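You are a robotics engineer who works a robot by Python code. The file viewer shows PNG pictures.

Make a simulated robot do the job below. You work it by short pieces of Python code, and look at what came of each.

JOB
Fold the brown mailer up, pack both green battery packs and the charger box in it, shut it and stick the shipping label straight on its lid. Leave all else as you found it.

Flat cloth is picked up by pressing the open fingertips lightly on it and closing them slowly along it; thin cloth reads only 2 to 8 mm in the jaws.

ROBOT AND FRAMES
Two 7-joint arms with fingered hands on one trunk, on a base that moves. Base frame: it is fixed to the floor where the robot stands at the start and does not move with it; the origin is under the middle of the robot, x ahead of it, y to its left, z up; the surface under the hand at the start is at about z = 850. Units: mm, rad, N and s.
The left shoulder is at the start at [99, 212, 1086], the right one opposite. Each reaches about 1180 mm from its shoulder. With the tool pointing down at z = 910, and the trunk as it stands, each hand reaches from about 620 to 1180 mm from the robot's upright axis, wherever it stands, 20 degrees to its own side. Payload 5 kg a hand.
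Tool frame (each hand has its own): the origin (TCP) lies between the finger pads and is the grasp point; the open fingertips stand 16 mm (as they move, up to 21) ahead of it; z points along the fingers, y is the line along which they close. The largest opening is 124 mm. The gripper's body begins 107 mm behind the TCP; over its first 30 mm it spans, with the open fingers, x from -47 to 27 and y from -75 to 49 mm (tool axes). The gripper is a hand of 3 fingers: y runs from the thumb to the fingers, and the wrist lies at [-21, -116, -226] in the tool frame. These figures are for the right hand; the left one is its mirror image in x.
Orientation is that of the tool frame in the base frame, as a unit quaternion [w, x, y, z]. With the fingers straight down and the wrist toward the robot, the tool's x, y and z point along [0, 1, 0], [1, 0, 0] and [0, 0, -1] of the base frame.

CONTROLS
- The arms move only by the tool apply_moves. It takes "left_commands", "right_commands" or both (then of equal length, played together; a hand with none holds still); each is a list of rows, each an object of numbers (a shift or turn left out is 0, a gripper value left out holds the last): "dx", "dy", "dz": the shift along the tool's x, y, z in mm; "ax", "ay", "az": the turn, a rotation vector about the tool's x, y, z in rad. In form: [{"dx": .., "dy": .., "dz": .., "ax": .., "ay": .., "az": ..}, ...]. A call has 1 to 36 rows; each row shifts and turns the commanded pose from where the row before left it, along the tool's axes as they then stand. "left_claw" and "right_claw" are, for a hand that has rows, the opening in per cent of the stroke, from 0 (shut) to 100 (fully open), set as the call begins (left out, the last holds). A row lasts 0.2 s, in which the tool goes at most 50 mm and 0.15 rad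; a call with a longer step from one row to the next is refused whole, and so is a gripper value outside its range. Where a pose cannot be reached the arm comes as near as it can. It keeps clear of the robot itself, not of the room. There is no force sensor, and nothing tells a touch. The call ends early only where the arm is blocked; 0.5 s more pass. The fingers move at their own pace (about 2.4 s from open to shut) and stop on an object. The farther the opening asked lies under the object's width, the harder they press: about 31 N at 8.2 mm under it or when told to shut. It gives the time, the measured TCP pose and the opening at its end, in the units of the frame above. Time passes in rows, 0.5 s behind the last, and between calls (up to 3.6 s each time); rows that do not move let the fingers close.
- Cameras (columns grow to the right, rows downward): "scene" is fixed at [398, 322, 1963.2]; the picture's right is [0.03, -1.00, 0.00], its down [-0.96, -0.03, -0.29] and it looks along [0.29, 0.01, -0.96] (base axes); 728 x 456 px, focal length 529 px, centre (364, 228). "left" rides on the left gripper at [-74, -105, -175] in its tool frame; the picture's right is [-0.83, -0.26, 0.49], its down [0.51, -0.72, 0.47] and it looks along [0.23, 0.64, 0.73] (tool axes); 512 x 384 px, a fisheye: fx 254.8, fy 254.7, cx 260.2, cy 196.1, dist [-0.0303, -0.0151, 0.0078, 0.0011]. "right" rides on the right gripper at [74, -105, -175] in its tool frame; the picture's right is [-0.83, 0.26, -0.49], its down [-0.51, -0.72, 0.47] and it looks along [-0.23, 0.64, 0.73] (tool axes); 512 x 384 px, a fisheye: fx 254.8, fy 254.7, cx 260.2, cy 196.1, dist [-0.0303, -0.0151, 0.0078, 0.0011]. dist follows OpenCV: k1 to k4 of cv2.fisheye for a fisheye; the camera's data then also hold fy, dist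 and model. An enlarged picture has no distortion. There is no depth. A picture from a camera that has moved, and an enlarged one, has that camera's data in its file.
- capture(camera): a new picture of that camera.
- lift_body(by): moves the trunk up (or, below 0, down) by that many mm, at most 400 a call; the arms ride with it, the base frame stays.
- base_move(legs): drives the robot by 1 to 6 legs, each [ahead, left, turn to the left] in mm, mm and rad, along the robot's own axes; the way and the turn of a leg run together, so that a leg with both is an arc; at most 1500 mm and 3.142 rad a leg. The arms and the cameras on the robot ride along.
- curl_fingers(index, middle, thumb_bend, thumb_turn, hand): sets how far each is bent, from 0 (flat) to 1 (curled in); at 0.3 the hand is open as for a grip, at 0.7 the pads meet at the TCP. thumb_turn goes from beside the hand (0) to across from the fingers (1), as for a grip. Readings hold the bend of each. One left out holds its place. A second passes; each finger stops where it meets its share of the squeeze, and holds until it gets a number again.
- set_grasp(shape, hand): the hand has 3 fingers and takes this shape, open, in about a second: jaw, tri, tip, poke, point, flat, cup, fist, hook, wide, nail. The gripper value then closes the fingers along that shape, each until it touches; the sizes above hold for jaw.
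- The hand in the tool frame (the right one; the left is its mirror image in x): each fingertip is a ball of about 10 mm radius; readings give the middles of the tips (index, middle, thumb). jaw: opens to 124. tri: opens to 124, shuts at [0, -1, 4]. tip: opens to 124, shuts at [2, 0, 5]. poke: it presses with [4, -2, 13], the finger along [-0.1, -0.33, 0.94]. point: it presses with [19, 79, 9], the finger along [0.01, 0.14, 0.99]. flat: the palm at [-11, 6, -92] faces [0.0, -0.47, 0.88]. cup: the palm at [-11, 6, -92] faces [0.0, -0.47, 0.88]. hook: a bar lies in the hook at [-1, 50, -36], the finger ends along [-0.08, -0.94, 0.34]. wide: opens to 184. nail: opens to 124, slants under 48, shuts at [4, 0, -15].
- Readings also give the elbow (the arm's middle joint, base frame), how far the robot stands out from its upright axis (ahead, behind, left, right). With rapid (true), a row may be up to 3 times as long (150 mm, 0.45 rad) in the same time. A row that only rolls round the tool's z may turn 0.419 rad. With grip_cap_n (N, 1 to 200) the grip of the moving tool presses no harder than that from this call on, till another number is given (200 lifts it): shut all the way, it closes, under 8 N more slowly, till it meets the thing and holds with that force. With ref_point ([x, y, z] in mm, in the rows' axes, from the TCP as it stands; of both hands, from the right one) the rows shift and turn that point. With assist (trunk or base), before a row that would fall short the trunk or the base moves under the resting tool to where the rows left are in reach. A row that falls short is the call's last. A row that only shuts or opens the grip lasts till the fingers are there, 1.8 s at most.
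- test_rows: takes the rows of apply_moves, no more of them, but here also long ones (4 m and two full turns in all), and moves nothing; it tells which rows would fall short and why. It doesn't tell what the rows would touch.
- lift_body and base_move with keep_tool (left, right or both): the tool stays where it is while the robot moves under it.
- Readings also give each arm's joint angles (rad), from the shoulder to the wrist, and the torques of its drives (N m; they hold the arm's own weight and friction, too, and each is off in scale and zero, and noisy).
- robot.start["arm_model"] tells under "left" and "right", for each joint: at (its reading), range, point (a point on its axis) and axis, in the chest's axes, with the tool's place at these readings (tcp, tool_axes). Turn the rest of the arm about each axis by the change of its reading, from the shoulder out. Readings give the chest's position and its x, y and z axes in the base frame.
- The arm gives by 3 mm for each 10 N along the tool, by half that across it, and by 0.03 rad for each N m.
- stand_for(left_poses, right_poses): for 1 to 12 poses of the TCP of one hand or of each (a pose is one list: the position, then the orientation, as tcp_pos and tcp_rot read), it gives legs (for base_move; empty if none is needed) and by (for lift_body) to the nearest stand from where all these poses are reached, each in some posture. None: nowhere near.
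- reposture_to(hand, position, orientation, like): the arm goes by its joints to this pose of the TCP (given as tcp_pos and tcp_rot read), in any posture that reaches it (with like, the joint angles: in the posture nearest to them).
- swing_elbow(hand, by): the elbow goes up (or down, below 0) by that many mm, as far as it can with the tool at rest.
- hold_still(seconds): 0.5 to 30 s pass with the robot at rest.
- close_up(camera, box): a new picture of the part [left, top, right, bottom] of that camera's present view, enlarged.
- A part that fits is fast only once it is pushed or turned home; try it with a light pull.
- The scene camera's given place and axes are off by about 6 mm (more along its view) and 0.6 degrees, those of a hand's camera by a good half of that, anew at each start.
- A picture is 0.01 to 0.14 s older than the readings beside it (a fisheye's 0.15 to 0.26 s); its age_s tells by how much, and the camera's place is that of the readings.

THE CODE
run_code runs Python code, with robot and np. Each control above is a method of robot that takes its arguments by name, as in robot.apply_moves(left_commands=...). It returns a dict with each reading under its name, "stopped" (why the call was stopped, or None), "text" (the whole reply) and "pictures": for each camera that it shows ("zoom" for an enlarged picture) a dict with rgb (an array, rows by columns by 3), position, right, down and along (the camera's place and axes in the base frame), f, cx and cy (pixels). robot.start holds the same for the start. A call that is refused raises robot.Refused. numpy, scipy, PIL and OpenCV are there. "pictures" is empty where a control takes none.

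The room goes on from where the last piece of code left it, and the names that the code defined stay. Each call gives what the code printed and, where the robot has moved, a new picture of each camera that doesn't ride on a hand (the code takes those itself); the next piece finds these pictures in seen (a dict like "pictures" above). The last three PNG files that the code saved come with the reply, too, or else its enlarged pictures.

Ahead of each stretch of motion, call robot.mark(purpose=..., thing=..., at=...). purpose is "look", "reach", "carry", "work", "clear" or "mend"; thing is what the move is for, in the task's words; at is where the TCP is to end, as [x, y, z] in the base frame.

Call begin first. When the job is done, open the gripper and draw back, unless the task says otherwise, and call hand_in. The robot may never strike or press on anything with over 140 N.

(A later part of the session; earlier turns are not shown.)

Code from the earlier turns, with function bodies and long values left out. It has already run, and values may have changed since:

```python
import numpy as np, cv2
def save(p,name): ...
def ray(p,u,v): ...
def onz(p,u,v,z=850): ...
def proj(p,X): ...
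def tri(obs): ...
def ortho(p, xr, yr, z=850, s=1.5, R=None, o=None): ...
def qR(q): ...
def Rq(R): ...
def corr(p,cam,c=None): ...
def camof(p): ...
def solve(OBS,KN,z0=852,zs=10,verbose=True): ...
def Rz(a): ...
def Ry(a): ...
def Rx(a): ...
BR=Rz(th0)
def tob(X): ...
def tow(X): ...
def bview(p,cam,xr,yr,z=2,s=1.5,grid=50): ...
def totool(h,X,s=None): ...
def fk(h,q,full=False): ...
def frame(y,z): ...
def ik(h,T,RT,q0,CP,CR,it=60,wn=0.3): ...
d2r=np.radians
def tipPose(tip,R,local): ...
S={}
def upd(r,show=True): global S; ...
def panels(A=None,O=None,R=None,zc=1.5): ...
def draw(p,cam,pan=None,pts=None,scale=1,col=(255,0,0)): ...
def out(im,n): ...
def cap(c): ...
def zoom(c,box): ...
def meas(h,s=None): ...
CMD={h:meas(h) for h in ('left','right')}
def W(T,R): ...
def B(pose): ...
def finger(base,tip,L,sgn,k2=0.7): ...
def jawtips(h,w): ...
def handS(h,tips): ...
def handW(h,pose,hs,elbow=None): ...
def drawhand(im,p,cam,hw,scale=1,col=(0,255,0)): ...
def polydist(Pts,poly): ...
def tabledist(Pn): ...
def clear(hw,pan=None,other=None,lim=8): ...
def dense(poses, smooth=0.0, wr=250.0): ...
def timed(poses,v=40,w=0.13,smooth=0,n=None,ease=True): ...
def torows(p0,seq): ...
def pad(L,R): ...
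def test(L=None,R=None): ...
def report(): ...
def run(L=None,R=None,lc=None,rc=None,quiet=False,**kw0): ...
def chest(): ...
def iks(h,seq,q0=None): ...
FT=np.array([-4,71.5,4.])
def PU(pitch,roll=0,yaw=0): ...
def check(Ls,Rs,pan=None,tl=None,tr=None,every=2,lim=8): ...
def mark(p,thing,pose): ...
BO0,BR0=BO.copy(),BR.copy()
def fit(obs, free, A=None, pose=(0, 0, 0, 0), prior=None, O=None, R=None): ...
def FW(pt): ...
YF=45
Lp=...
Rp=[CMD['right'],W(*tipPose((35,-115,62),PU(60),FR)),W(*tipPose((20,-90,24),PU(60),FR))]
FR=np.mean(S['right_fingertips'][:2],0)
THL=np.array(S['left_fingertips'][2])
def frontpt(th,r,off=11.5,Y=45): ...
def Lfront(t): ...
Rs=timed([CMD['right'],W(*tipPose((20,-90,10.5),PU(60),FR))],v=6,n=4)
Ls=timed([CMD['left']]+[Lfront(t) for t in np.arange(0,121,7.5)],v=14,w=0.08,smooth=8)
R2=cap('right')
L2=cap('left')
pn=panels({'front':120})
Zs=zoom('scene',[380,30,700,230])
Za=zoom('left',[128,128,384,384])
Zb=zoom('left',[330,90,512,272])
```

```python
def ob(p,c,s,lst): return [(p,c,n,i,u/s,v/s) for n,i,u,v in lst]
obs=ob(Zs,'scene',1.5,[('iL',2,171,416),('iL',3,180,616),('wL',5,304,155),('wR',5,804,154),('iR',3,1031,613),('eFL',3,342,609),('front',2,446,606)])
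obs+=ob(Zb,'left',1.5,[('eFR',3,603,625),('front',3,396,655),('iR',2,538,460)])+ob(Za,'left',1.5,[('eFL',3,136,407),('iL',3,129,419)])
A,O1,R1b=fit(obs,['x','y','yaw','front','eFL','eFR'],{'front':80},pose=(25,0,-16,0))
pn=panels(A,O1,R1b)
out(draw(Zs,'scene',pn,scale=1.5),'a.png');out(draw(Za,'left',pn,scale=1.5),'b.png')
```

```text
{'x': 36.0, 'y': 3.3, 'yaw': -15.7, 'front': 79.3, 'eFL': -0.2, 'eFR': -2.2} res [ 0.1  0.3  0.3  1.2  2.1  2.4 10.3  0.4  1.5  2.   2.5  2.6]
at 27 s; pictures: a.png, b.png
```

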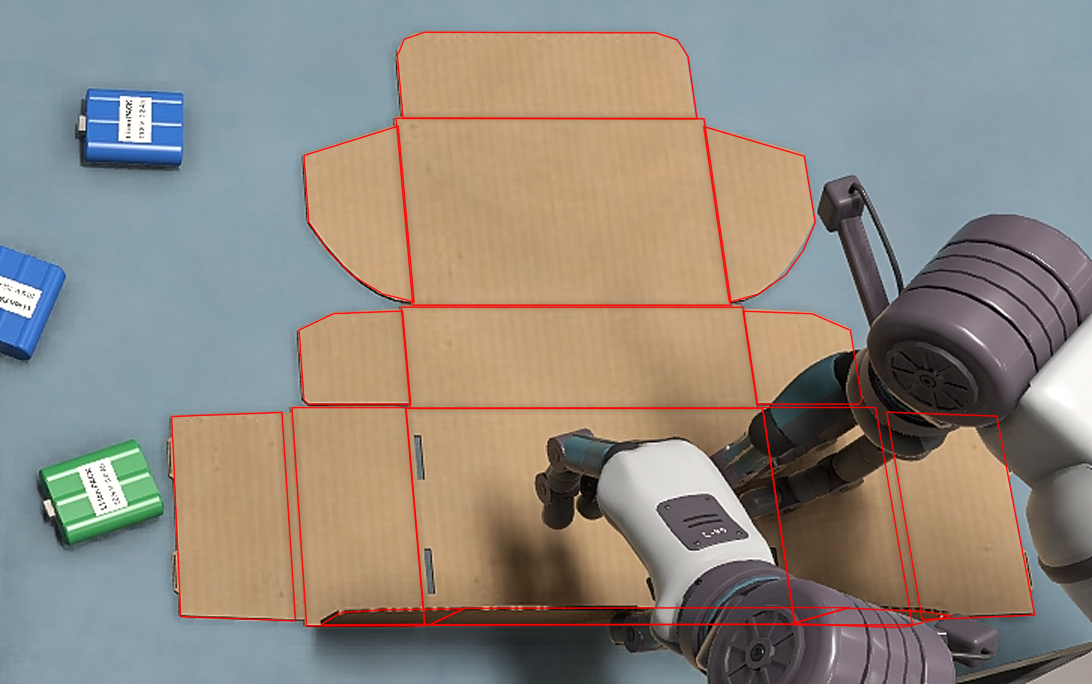

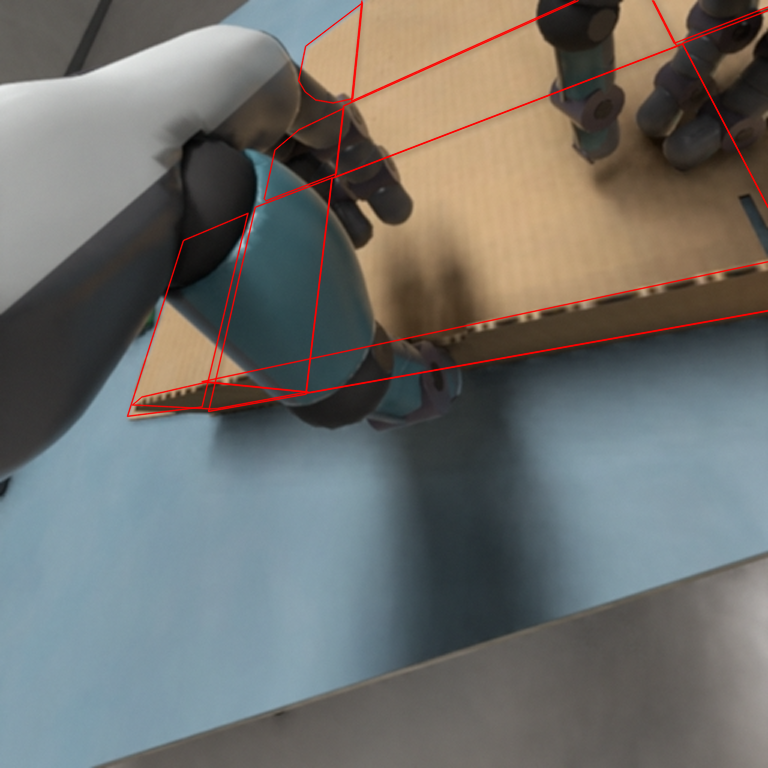

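```python
BO,BR=O1,R1b
report()
T,R=CMD['right']; Rs=timed([CMD['right'],(T+[0,0,-5],R)],v=3,n=2)
def Lfront(t,Y=25,pt=None): return W(*tipPose(frontpt(t,58,Y=Y),FW(np.interp(t,[80,130],[85,92]) if pt is None else pt),THL))
Ls=timed([CMD['left']]+[Lfront(t) for t in np.arange(88,129,5)],v=10,w=0.06,smooth=8)
check(Ls,Rs,panels({'front':128}),every=3,lim=-50)
mark('work','brown mailer front wall',Ls[-1])
run(None,Rs)
run(Ls)
L2=cap('left'); Zs=zoom('scene',[380,30,700,230]); pn=panels({'front':128})
out(draw(Zs,'scene',pn,scale=1.5),'a.png'); out(draw(L2,'left',pn,scale=2),'b.png')
```

```text
left tcp [-62.6  24.2  67.5] err [-0.1 -1.3  2.6] [ 0.1 -0.1 -0.4] w 60.5 bend [0.5, 0.5, 0.5, 1.0]
   tips [[-20.9, 27.3, 66.8], [-27.3, 49.6, 65.9], [-100.1, 11.9, 61.5]] 
   q [0.953, 0.225, -0.586, 1.59, 0.147, -1.393, 0.578] tq [42.35, -0.58, 14.32, 14.74, -0.19, 2.06, 0.78]
right tcp [ 11.8 -82.2  27. ] err [ 1.7 -0.4  3.1] [-0.  -0.4 -0. ] w 15.4 bend [0.64, 0.63, 0.65, 1.0]
   tips [[23.2, -92.6, 13.2], [0.6, -100.3, 13.0], [7.8, -65.1, 33.0]] 
   q [1.318, 0.227, -0.857, 1.011, 0.7, -1.751, 2.089] tq [33.16, -4.39, 8.43, 11.39, 0.39, -1.55, 0.31]
0 L 0/0.63  | R 0/0.27 
3 L 0/0.73  | R 0/0.29 
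6 L 0/0.74  | R 0/0.31 
9 L 0/0.73 HANDS camera-wrist:39 | R 0/0.33 
["right joints allow a turn about the tool's z of: [0.698, -3.142]"]
left tcp [-62.7  24.   67.6] err [-0.2 -1.5  2.7] [ 0.  -0.3 -0.4] w 61.5 bend [0.5, 0.5, 0.5, 1.0]
   tips [[-21.0, 27.1, 67.1], [-27.4, 49.4, 66.2], [-101.9, 13.1, 60.3]] 
   q [0.951, 0.227, -0.586, 1.588, 0.147, -1.389, 0.579] tq [42.48, -0.67, 14.29, 13.97, -0.1, 1.81, 0.73]
right tcp [ 11.6 -84.5  24.3] err [ 1.4 -2.7  5.4] [-0.4 -0.6 -0.1] w 14.9 bend [0.67, 0.67, 0.65, 1.0]
   tips [[22.5, -93.1, 13.0], [0.8, -98.8, 13.8], [7.5, -67.4, 30.2]] 
   q [1.316, 0.225, -0.859, 1.005, 0.693, -1.747, 2.087] tq [28.83, -7.17, 6.26, 9.8, 0.98, -1.33, 0.25]
["left joints allow a turn about the tool's z of: [1.571, -0.349]"]
left tcp [-10.5  23.7  61.4] err [-1.4 -1.1  4.6] [-0.1 -0.1 -0.1] w 61.5 bend [0.5, 0.5, 0.5, 1.0]
   tips [[30.2, 15.6, 56.0], [29.9, 38.8, 55.0], [-51.8, 23.5, 58.1]] 
   q [1.108, 0.192, -0.602, 1.306, 0.424, -1.306, 0.258] tq [46.87, 1.28, 15.13, 13.18, -0.47, 1.81, 0.49]
right tcp [ 11.9 -81.2  25.9] err [1.7 0.6 7. ] [-0.  -0.5  0.2] w 14.9 bend [0.66, 0.65, 0.65, 1.0]
   tips [[23.8, -90.5, 13.2], [0.2, -97.1, 13.6], [7.8, -64.1, 31.9]] 
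   q [1.316, 0.223, -0.859, 1.005, 0.695, -1.745, 2.086] tq [29.08, 0.11, 5.73, 6.11, 0.0, -2.57, 0.36]
at 30 s; pictures: scene, a.png, b.png
```

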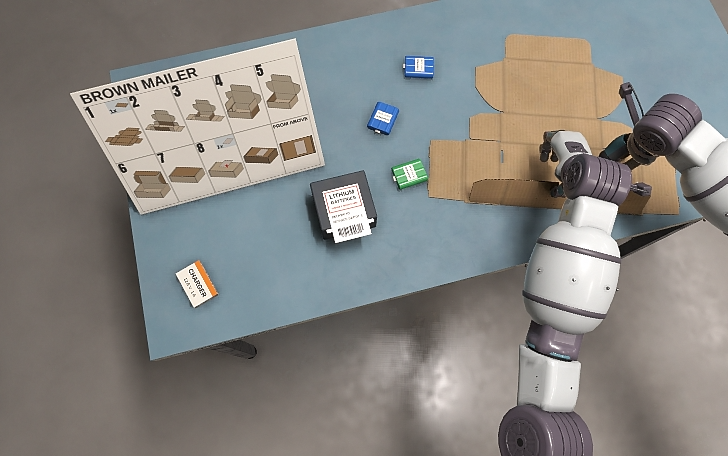

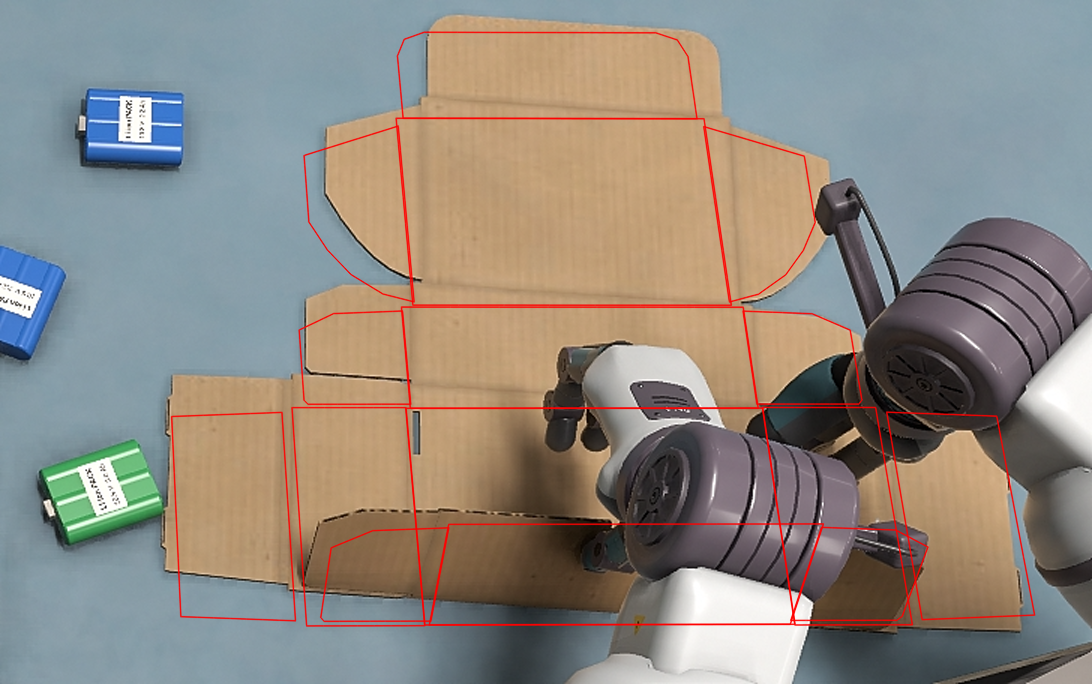

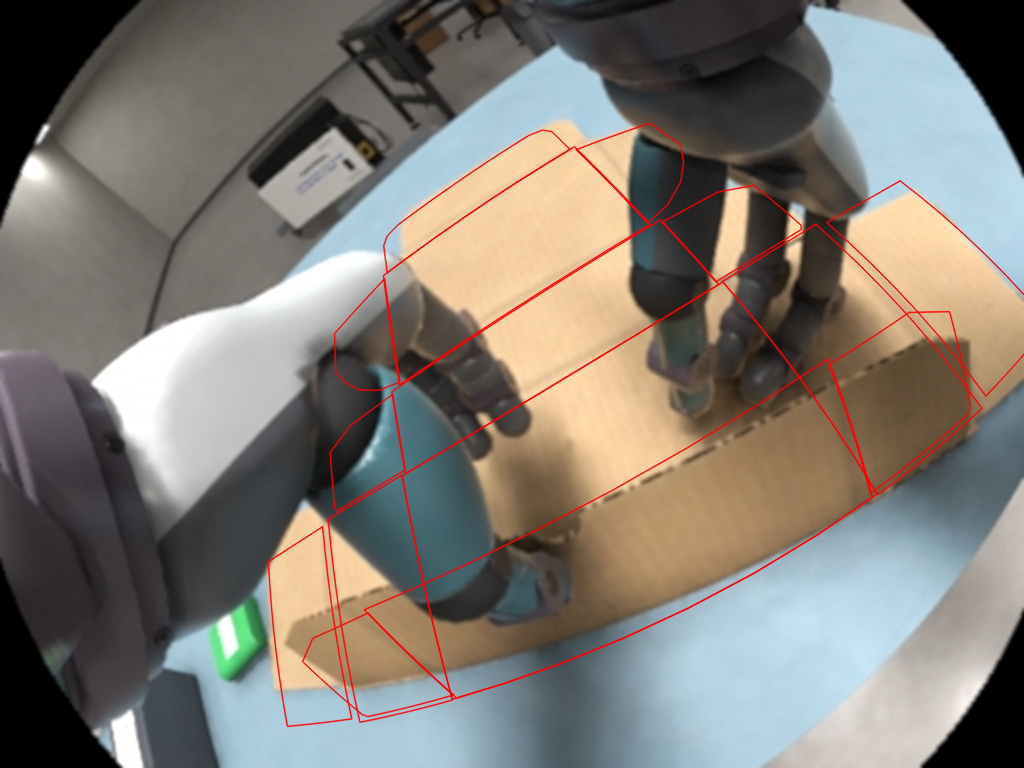

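```python
obs=ob(Zs,'scene',1.5,[('iL',2,173,375),('iL',3,165,570),('wL',5,327,127),('wR',5,828,161),('iR',3,1020,631),('eFL',3,321,522),('eFL',4,359,510)])
obs+=ob(L2,'left',2,[('eFR',3,968,342),('iR',2,916,194),('eFL',3,286,643),('iL',3,275,689)])
A,O1,R1b=fit(obs,['x','y','yaw','front','eFL','eFR'],{'front':113},pose=(10,0,-4,0))
BO,BR=O1,R1b
report()
```

```text
{'x': 9.5, 'y': 4.1, 'yaw': -4.5, 'front': 118.3, 'eFL': -2.4, 'eFR': -5.4} res [0.7 0.4 0.4 1.  1.3 1.2 2.1 0.2 3.4 2.  0.5]
left tcp [-21.4  17.9  61.4] err [-1.3 -1.2  4.6] [-0.1 -0.1 -0.1] w 61.5 bend [0.5, 0.5, 0.5, 1.0]
   tips [[19.8, 13.0, 56.0], [17.7, 36.1, 55.0], [-62.6, 14.5, 58.1]] 
   q [1.108, 0.192, -0.602, 1.306, 0.424, -1.306, 0.258] tq [46.87, 1.28, 15.13, 13.18, -0.47, 1.81, 0.49]
right tcp [  9.1 -84.9  25.9] err [1.7 0.7 7. ] [ 0.  -0.5  0.2] w 14.9 bend [0.66, 0.65, 0.65, 1.0]
   tips [[21.7, -93.2, 13.2], [-1.3, -101.6, 13.6], [3.7, -68.2, 31.9]] 
   q [1.316, 0.223, -0.859, 1.005, 0.695, -1.745, 2.086] tq [29.08, 0.11, 5.73, 6.11, 0.0, -2.57, 0.36]
at 30 s; pictures: none, as the robot has not moved
```

```python
Ls=timed([CMD['left']]+[W(*tipPose(frontpt(t,r,Y=y),FW(88),THL)) for t,r,y in ((105,60,20),(90,59,24),(75,58,27),(62,58,28))],v=12,w=0.06,smooth=8)
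mark('work','brown mailer front wall',Ls[-1])
run(Ls)
L2=cap('left'); Zs=zoom('scene',[380,30,700,230]); pn=panels({'front':80})
out(draw(Zs,'scene',pn,scale=1.5),'a.png'); out(draw(L2,'left',pn,scale=2),'b.png')
```

```text
["left joints allow a turn about the tool's z of: [2.094, -0.873]"]
left tcp [-72.   27.4  52.7] err [ 1.3 -0.4  0.2] [ 0.2 -0.1  0.2] w 62.7 bend [0.5, 0.5, 0.5, 1.0]
   tips [[-31.1, 19.6, 49.9], [-31.4, 42.8, 49.0], [-113.8, 27.1, 47.3]] 
   q [0.995, 0.298, -0.592, 1.508, 0.468, -1.274, 0.225] tq [42.92, 3.21, 15.52, 12.74, 0.2, 1.2, 0.51]
right tcp [  8.2 -85.9  26. ] err [ 0.8 -0.3  7.1] [ 0.  -0.6 -0.1] w 14.0 bend [0.65, 0.65, 0.65, 1.0]
   tips [[20.8, -94.3, 13.3], [-1.7, -103.8, 13.1], [2.9, -69.2, 32.0]] 
   q [1.316, 0.223, -0.857, 1.007, 0.696, -1.747, 2.087] tq [28.35, 0.83, 6.17, 6.49, -0.22, -1.57, 0.4]
at 33 s; pictures: scene, a.png, b.png
```

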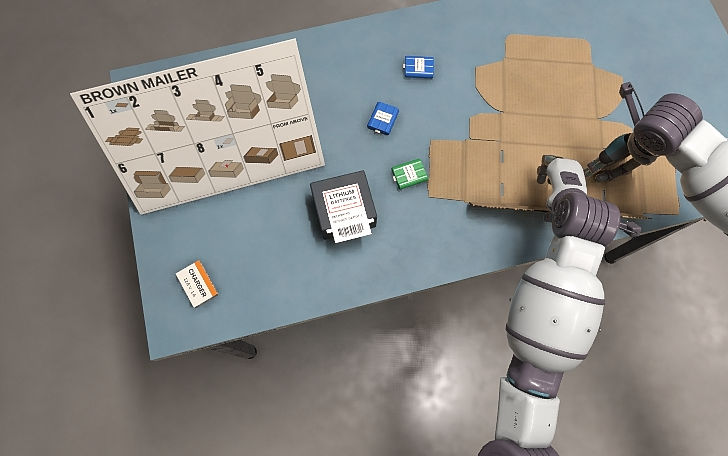

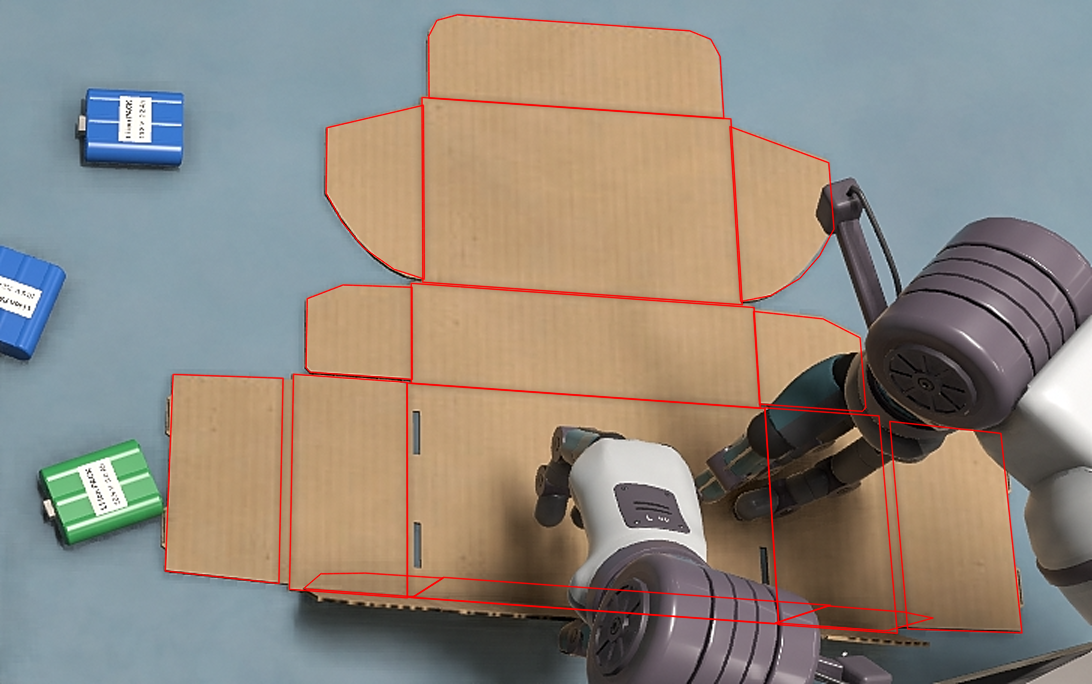

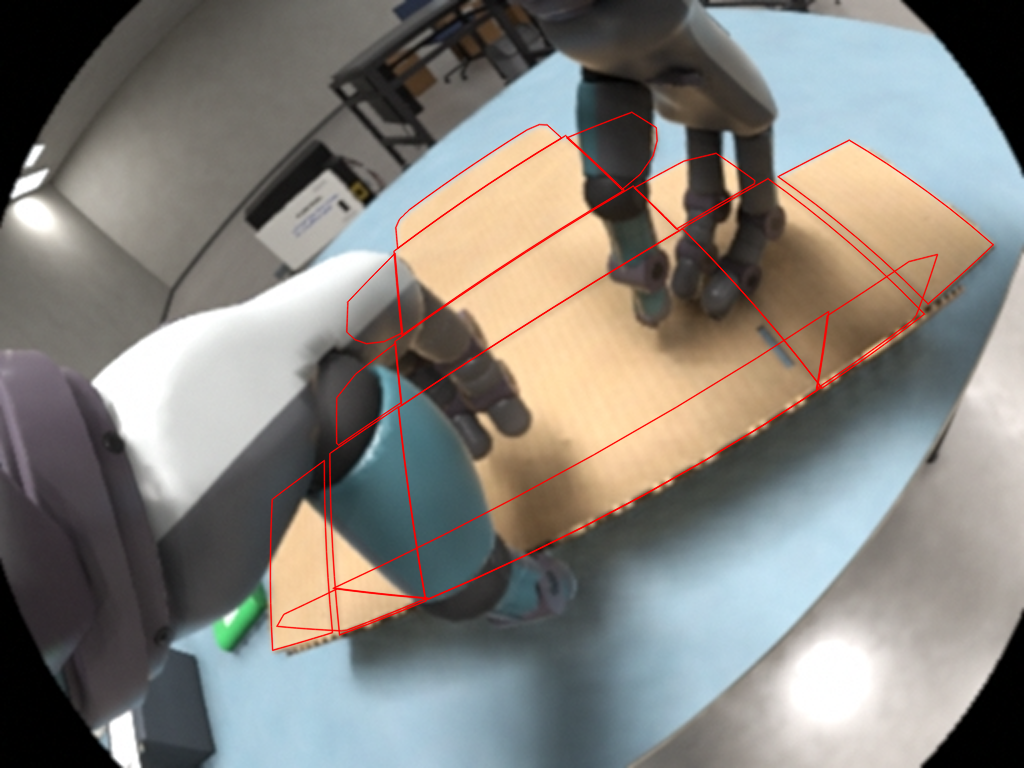

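```python
obs=ob(Zs,'scene',1.5,[('eFL',3,312,599),('eFR',3,927,645)])+ob(L2,'left',2,[('eFR',3,964,287),('eFL',3,287,654)])
A,_,_=fit(obs,['front','eFL','eFR'],{'front':63})
hw=handW('left',meas('left'),handS('left',S['left_fingertips'])); print(clear(hw,panels(A),lim=15))
Za=zoom('left',[200,230,320,350]); out(draw(Za,'left',None,scale=1.5),'a.png')
Zb=zoom('right',[200,200,420,384]); out(draw(Zb,'right',panels(A),scale=1.5),'b.png')
```

```text
{'front': 63.6, 'eFL': -0.1, 'eFR': -1.0} res [4.  1.7 1.4 1.1]
thumb-front:-2 thumb_tip-front:1
at 33 s; pictures: a.png, b.png
```

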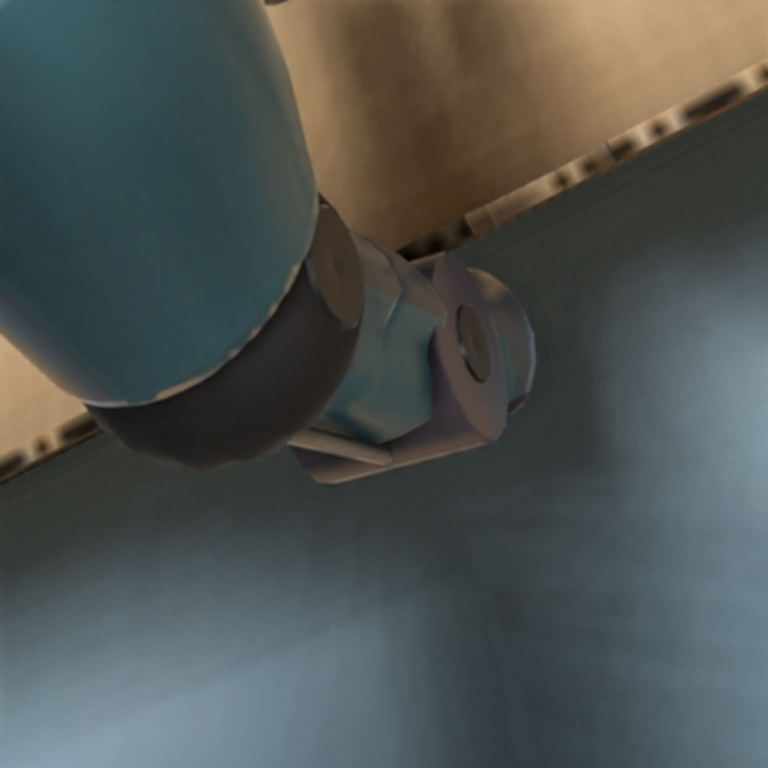

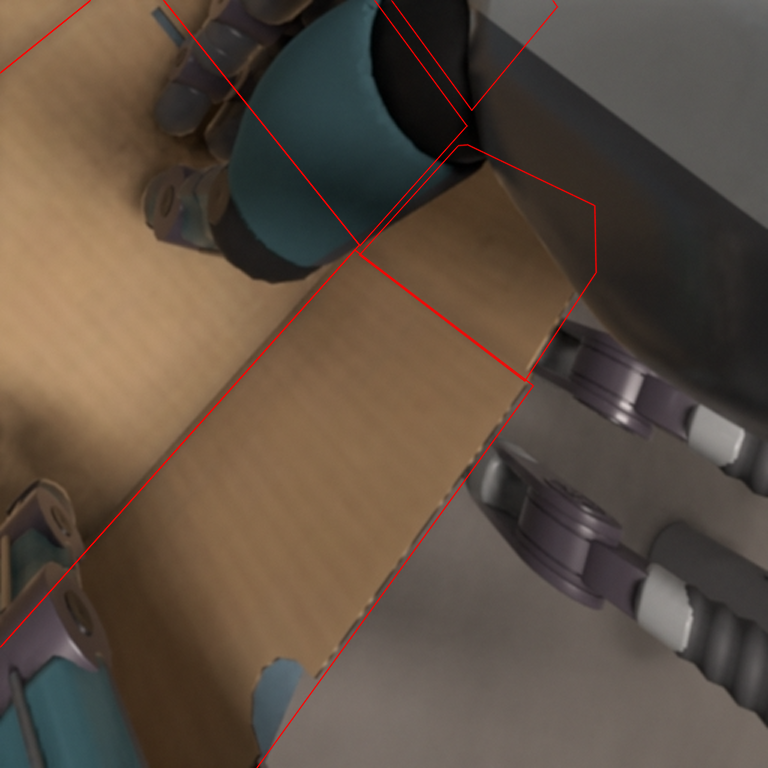

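```python
Ls=timed([CMD['left'],W(*tipPose(frontpt(45,62,Y=28),FW(84),THL))],v=10,w=0.06)
mark('work','brown mailer front wall',Ls[-1])
run(Ls)
L2=cap('left'); Zs=zoom('scene',[380,30,700,230]); pn=panels({'front':55})
out(draw(Zs,'scene',pn,scale=1.5),'a.png'); out(draw(L2,'left',pn,scale=2),'b.png')
Zb=zoom('right',[200,200,420,384]); out(draw(Zb,'right',pn,scale=1.5),'c.png')
```

```text
["left joints allow a turn about the tool's z of: [3.142, -1.047]"]
left tcp [-87.6  27.2  44.7] err [ 0.7 -0.6 -0.6] [-0.   0.2  0.2] w 62.2 bend [0.5, 0.5, 0.5, 1.0]
   tips [[-46.6, 19.3, 44.6], [-46.9, 42.5, 43.6], [-128.9, 27.0, 36.6]] 
   q [0.929, 0.33, -0.578, 1.588, 0.44, -1.211, 0.243] tq [40.18, 3.57, 15.52, 13.15, 0.1, 1.24, 0.44]
right tcp [  8.1 -85.9  25.7] err [ 0.7 -0.3  6.8] [-0.  -0.5 -0.1] w 15.5 bend [0.66, 0.65, 0.65, 1.0]
   tips [[21.0, -94.1, 12.4], [-1.2, -102.6, 12.3], [2.8, -69.2, 31.7]] 
   q [1.316, 0.223, -0.859, 1.007, 0.696, -1.749, 2.087] tq [29.04, 1.23, 6.59, 6.65, -0.33, -1.59, 0.44]
at 34 s; pictures: scene, a.png, b.png, c.png
```

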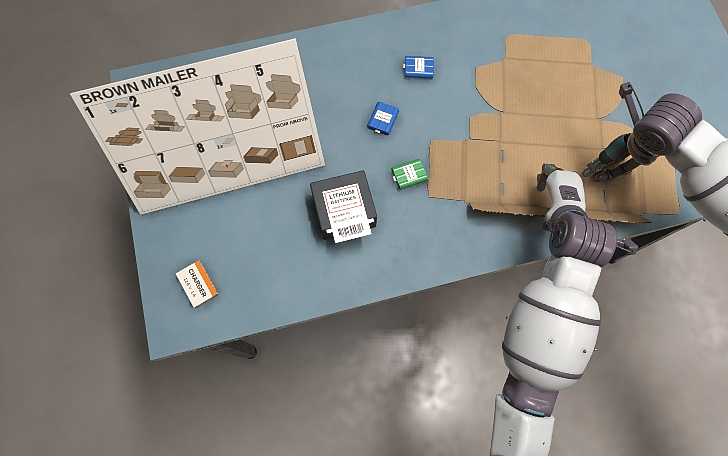

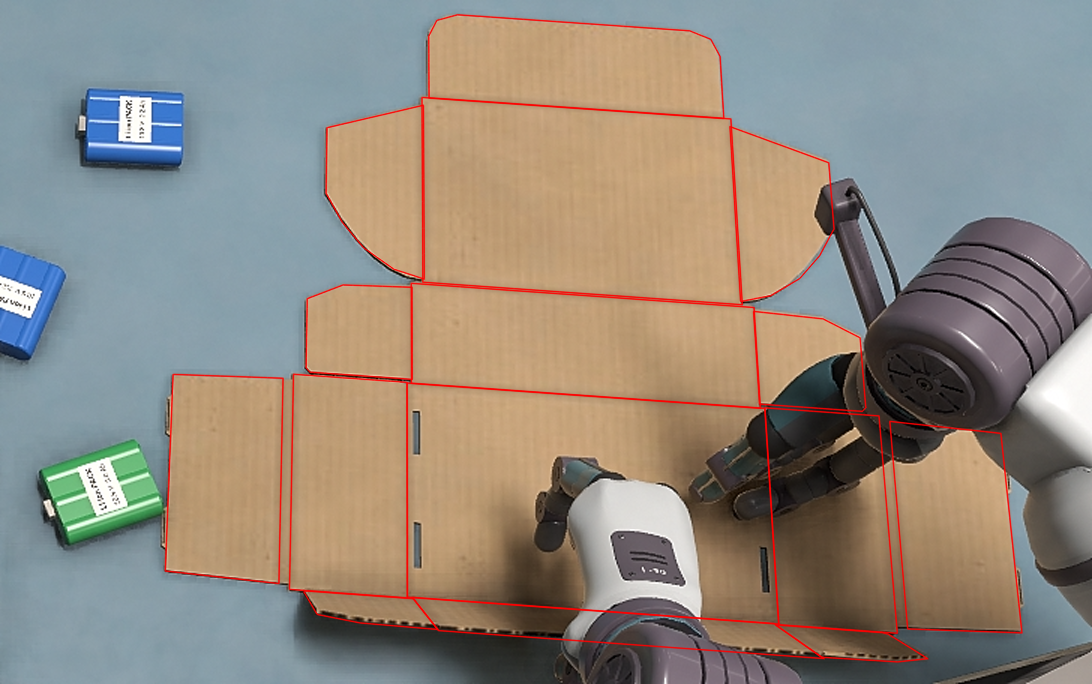

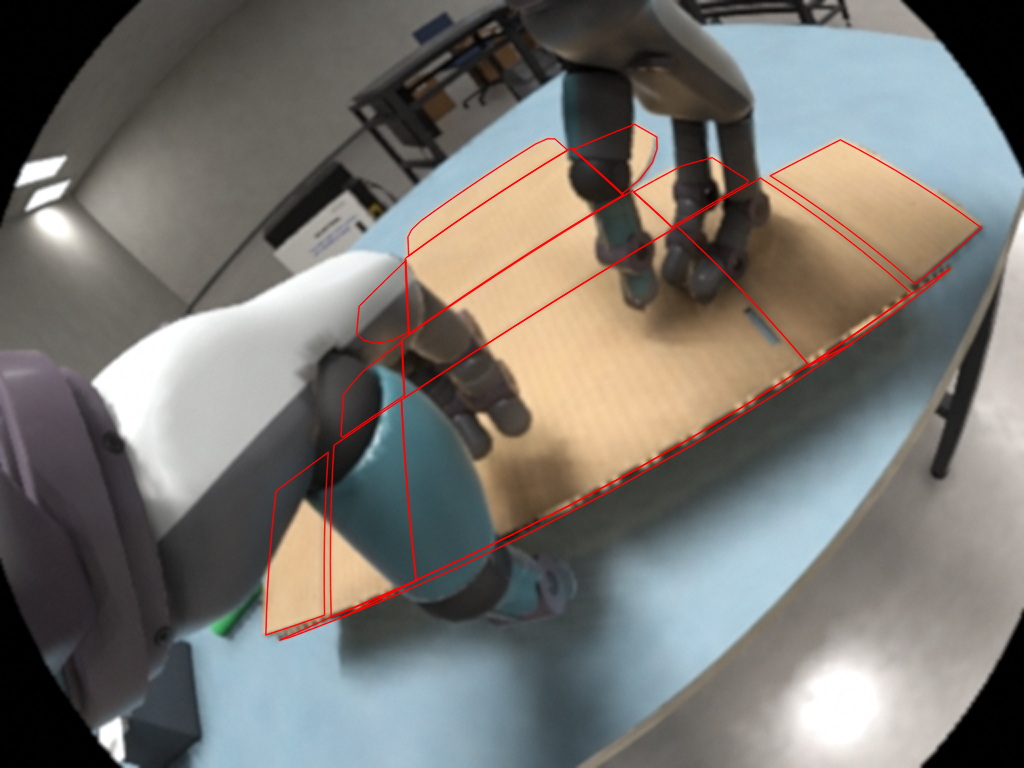

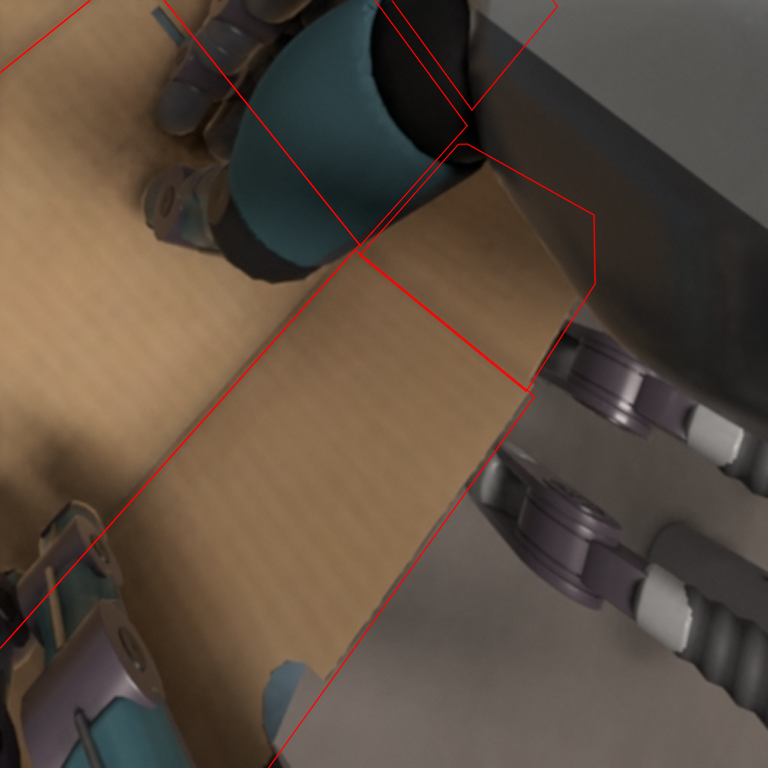

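```python
hw=handW('left',meas('left'),handS('left',S['left_fingertips'])); print(clear(hw,panels({'front':55}),lim=15))
Za=zoom('left',[215,245,300,330]); out(draw(Za,'left',None,scale=1.5),'a.png')
Zb=zoom('right',[280,320,344,384]); out(draw(Zb,'right',None,scale=1.5),'b.png')
Zc=zoom('scene',[500,180,620,255]); out(draw(Zc,'scene',None,scale=1.5),'c.png')
```

```text
thumb-front:6 thumb_tip-front:11
at 34 s; pictures: a.png, b.png, c.png
```

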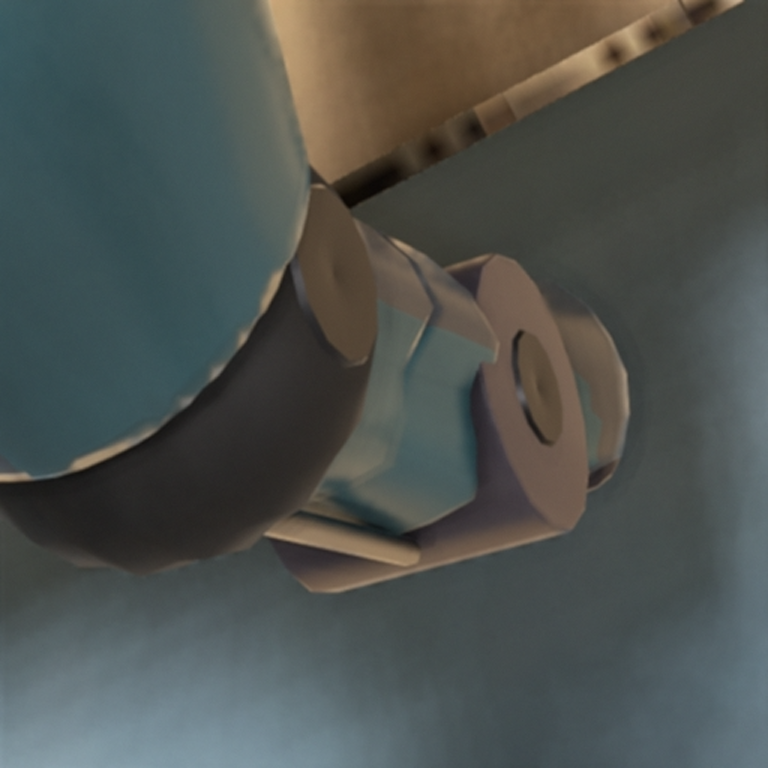

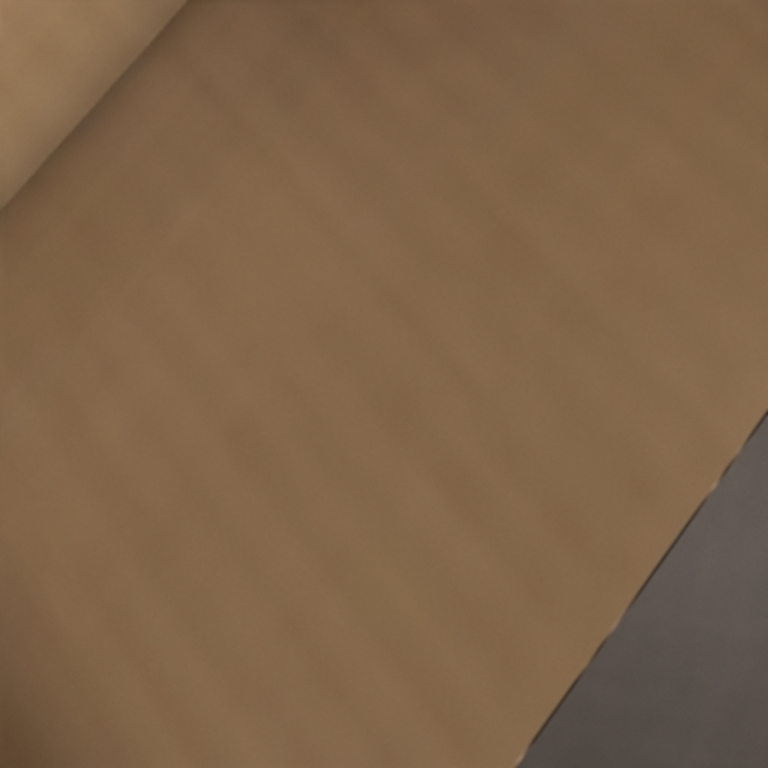

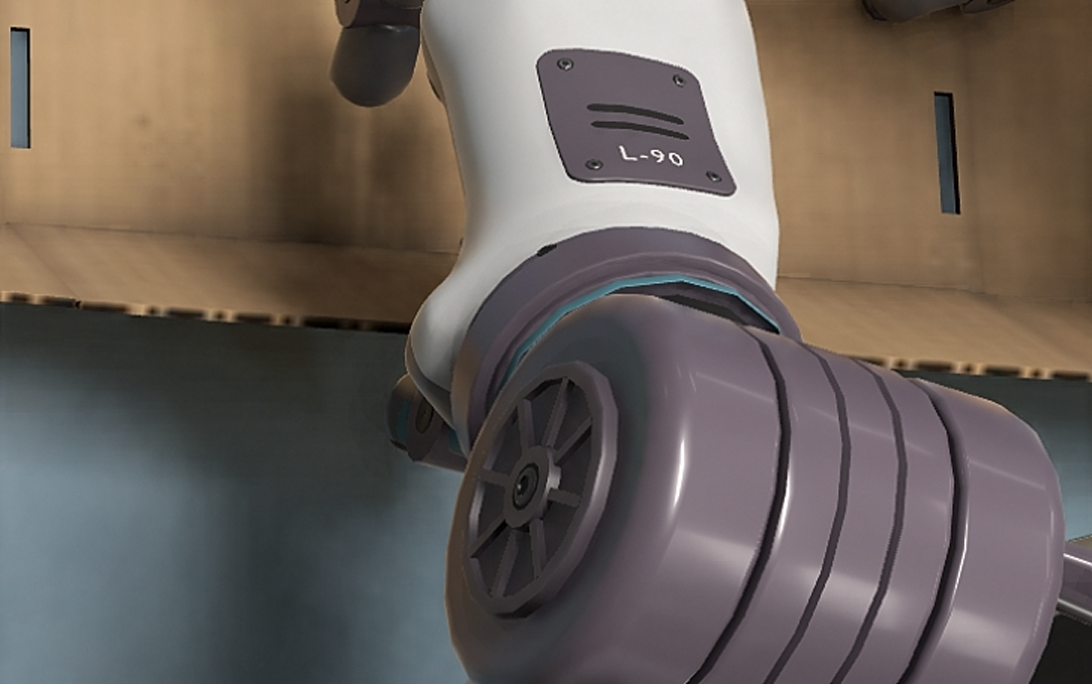

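```python
OT=BO0+BR0@np.array([-93.5,0,0]); RT=BR0@Rz(d2r(-1.55))
def WF(O,R,T,Rr): return (O+R@np.array(T,float),R@Rr)
PIN=tipPose(frontpt(57,52,off=0,Y=28),FW(62),(0,0,4.5))
Ls=timed([CMD['left'],W(*PIN)],v=10,w=0.07)
T,R=CMD['right']
Rp=[CMD['right'],(T+BR@[0,-12,45],R),WF(OT,RT,*tipPose((185,-220,62),PU(28,0,-10),FT))]
Rs=timed(Rp,v=25,w=0.1,smooth=30)
print(len(Ls),len(Rs))
check(Ls,Rs,panels({'front':55}),tr=lambda i:jawtips('right',min(124,15+10*i)),tl=lambda i:jawtips('left',max(3,62-10*i)))
mark('reach','brown mailer front wall',Ls[-1])
run(Ls,Rs,lc=0,rc=100,grip_cap_n=22)
L2=cap('left'); out(draw(L2,'left',panels({'front':60}),scale=2),'b.png')
```

```text
7 9
0 L 0/0.76  | R 0/0.25 middle_tip-table:8 index-bottom:7 index_tip-bottom:6 middle-bottom:8 middle_tip-bottom:5
2 L 0/0.82  | R 0/0.25 
4 L 0/0.77 thumb-front:7 thumb_tip-front:5 | R 0/0.35 
6 L 0/0.75 index-front:4 index_tip-front:1 middle-front:3 middle_tip-front:1 thumb-front:1 thumb_tip-front:-2 | R 0/0.43 
8 L 0/0.75 index-front:4 index_tip-front:1 middle-front:3 middle_tip-front:1 thumb-front:1 thumb_tip-front:-2 | R 0/0.48 
["left joints allow a turn about the tool's z of: [4.014, -2.793]", "right joints allow a turn about the tool's z of: [0.349, -2.618]"]
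left tcp [-107.2   28.    49.3] err [ 0.2 -0.   0.2] [ 0.1 -0.2  0.2] w 0.0 bend [0.7, 0.71, 0.69, 1.0]
   tips [[-99.2, 17.1, 47.8], [-100.5, 42.3, 48.2], [-116.5, 27.2, 41.2]] 
   q [0.695, 0.38, -0.501, 1.765, 0.26, -0.803, 0.291] tq [32.68, 6.37, 15.05, 14.79, 0.23, 1.51, 0.59]
right tcp [ 119.1 -169.7  127. ] err [ 2.3 -0.6 -0. ] [-0.2 -0.1 -0. ] w 123.0 bend [0.31, 0.3, 0.3, 0.97]
   tips [[132.5, -197.8, 63.5], [107.9, -200.8, 61.8], [113.5, -134.7, 189.5]] 
   q [1.356, 0.339, -0.492, 0.822, 1.012, -1.618, 1.923] tq [40.21, 4.14, 8.06, 16.53, 0.55, -0.14, 0.36]
at 37 s; pictures: scene, b.png
```

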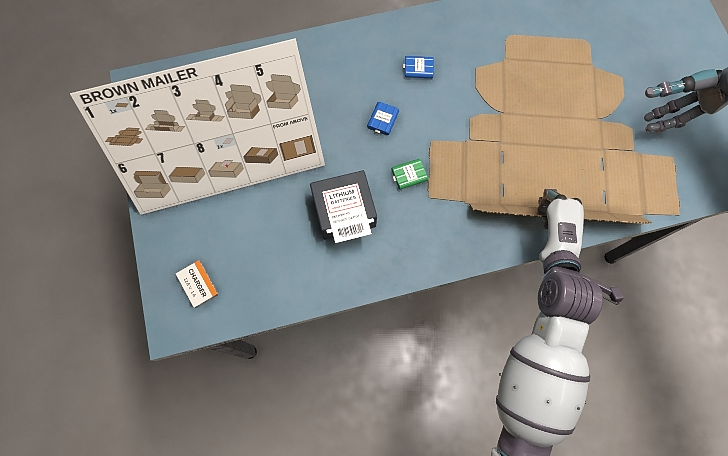

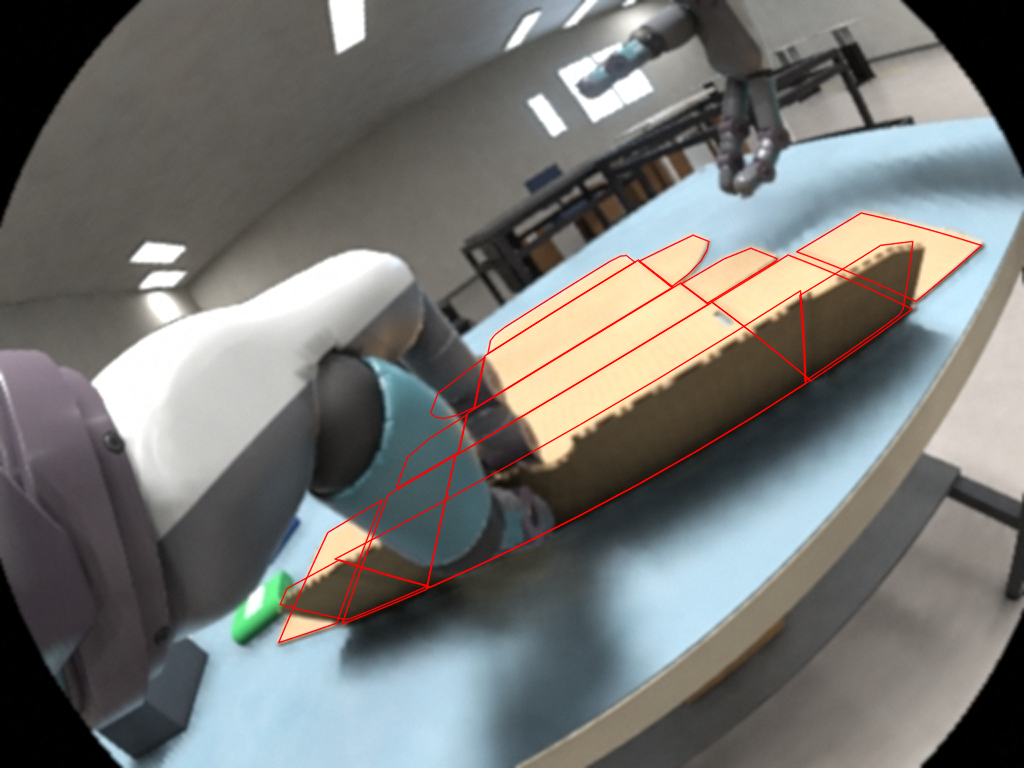

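```python
rel=B(CMD['left'])
goal=WF(OT,RT,*rel)
Ls=timed([CMD['left'],goal],v=25,w=0.06)
mark('carry','brown mailer',goal)
run(Ls)
BO,BR=OT.copy(),RT.copy()
L2=cap('left'); R2=cap('right'); Zs=zoom('scene',[420,70,728,330]); pn=panels({'front':58})
out(draw(Zs,'scene',pn,scale=1.5),'a.png'); out(draw(L2,'left',pn,scale=2),'b.png'); out(draw(R2,'right',pn,scale=2),'c.png')
```

```text
["left joints allow a turn about the tool's z of: [5.236, -2.094]"]
left tcp [-238.   -57.5   49.3] err [1.  0.5 0.2] [-0.  -0.1  0. ] w 0.0 bend [0.7, 0.71, 0.69, 1.0]
   tips [[-228.9, -61.1, 47.0], [-236.0, -41.3, 49.7], [-246.9, -59.8, 41.2]] 
   q [0.386, 0.215, -0.524, 2.121, -0.367, -1.107, 0.604] tq [20.07, 0.84, 9.51, 14.38, -0.6, 0.84, 0.47]
right tcp [ 119.1 -170.1  126.6] err [ 2.3 -1.  -0.4] [-0.2 -0.1 -0. ] w 123.0 bend [0.31, 0.3, 0.3, 0.97]
   tips [[132.5, -198.2, 63.1], [107.9, -201.2, 61.4], [113.5, -135.1, 189.1]] 
   q [1.356, 0.339, -0.492, 0.824, 1.012, -1.618, 1.923] tq [40.06, 4.18, 7.96, 16.49, 0.6, -0.06, 0.37]
at 39 s; pictures: scene, a.png, b.png, c.png
```

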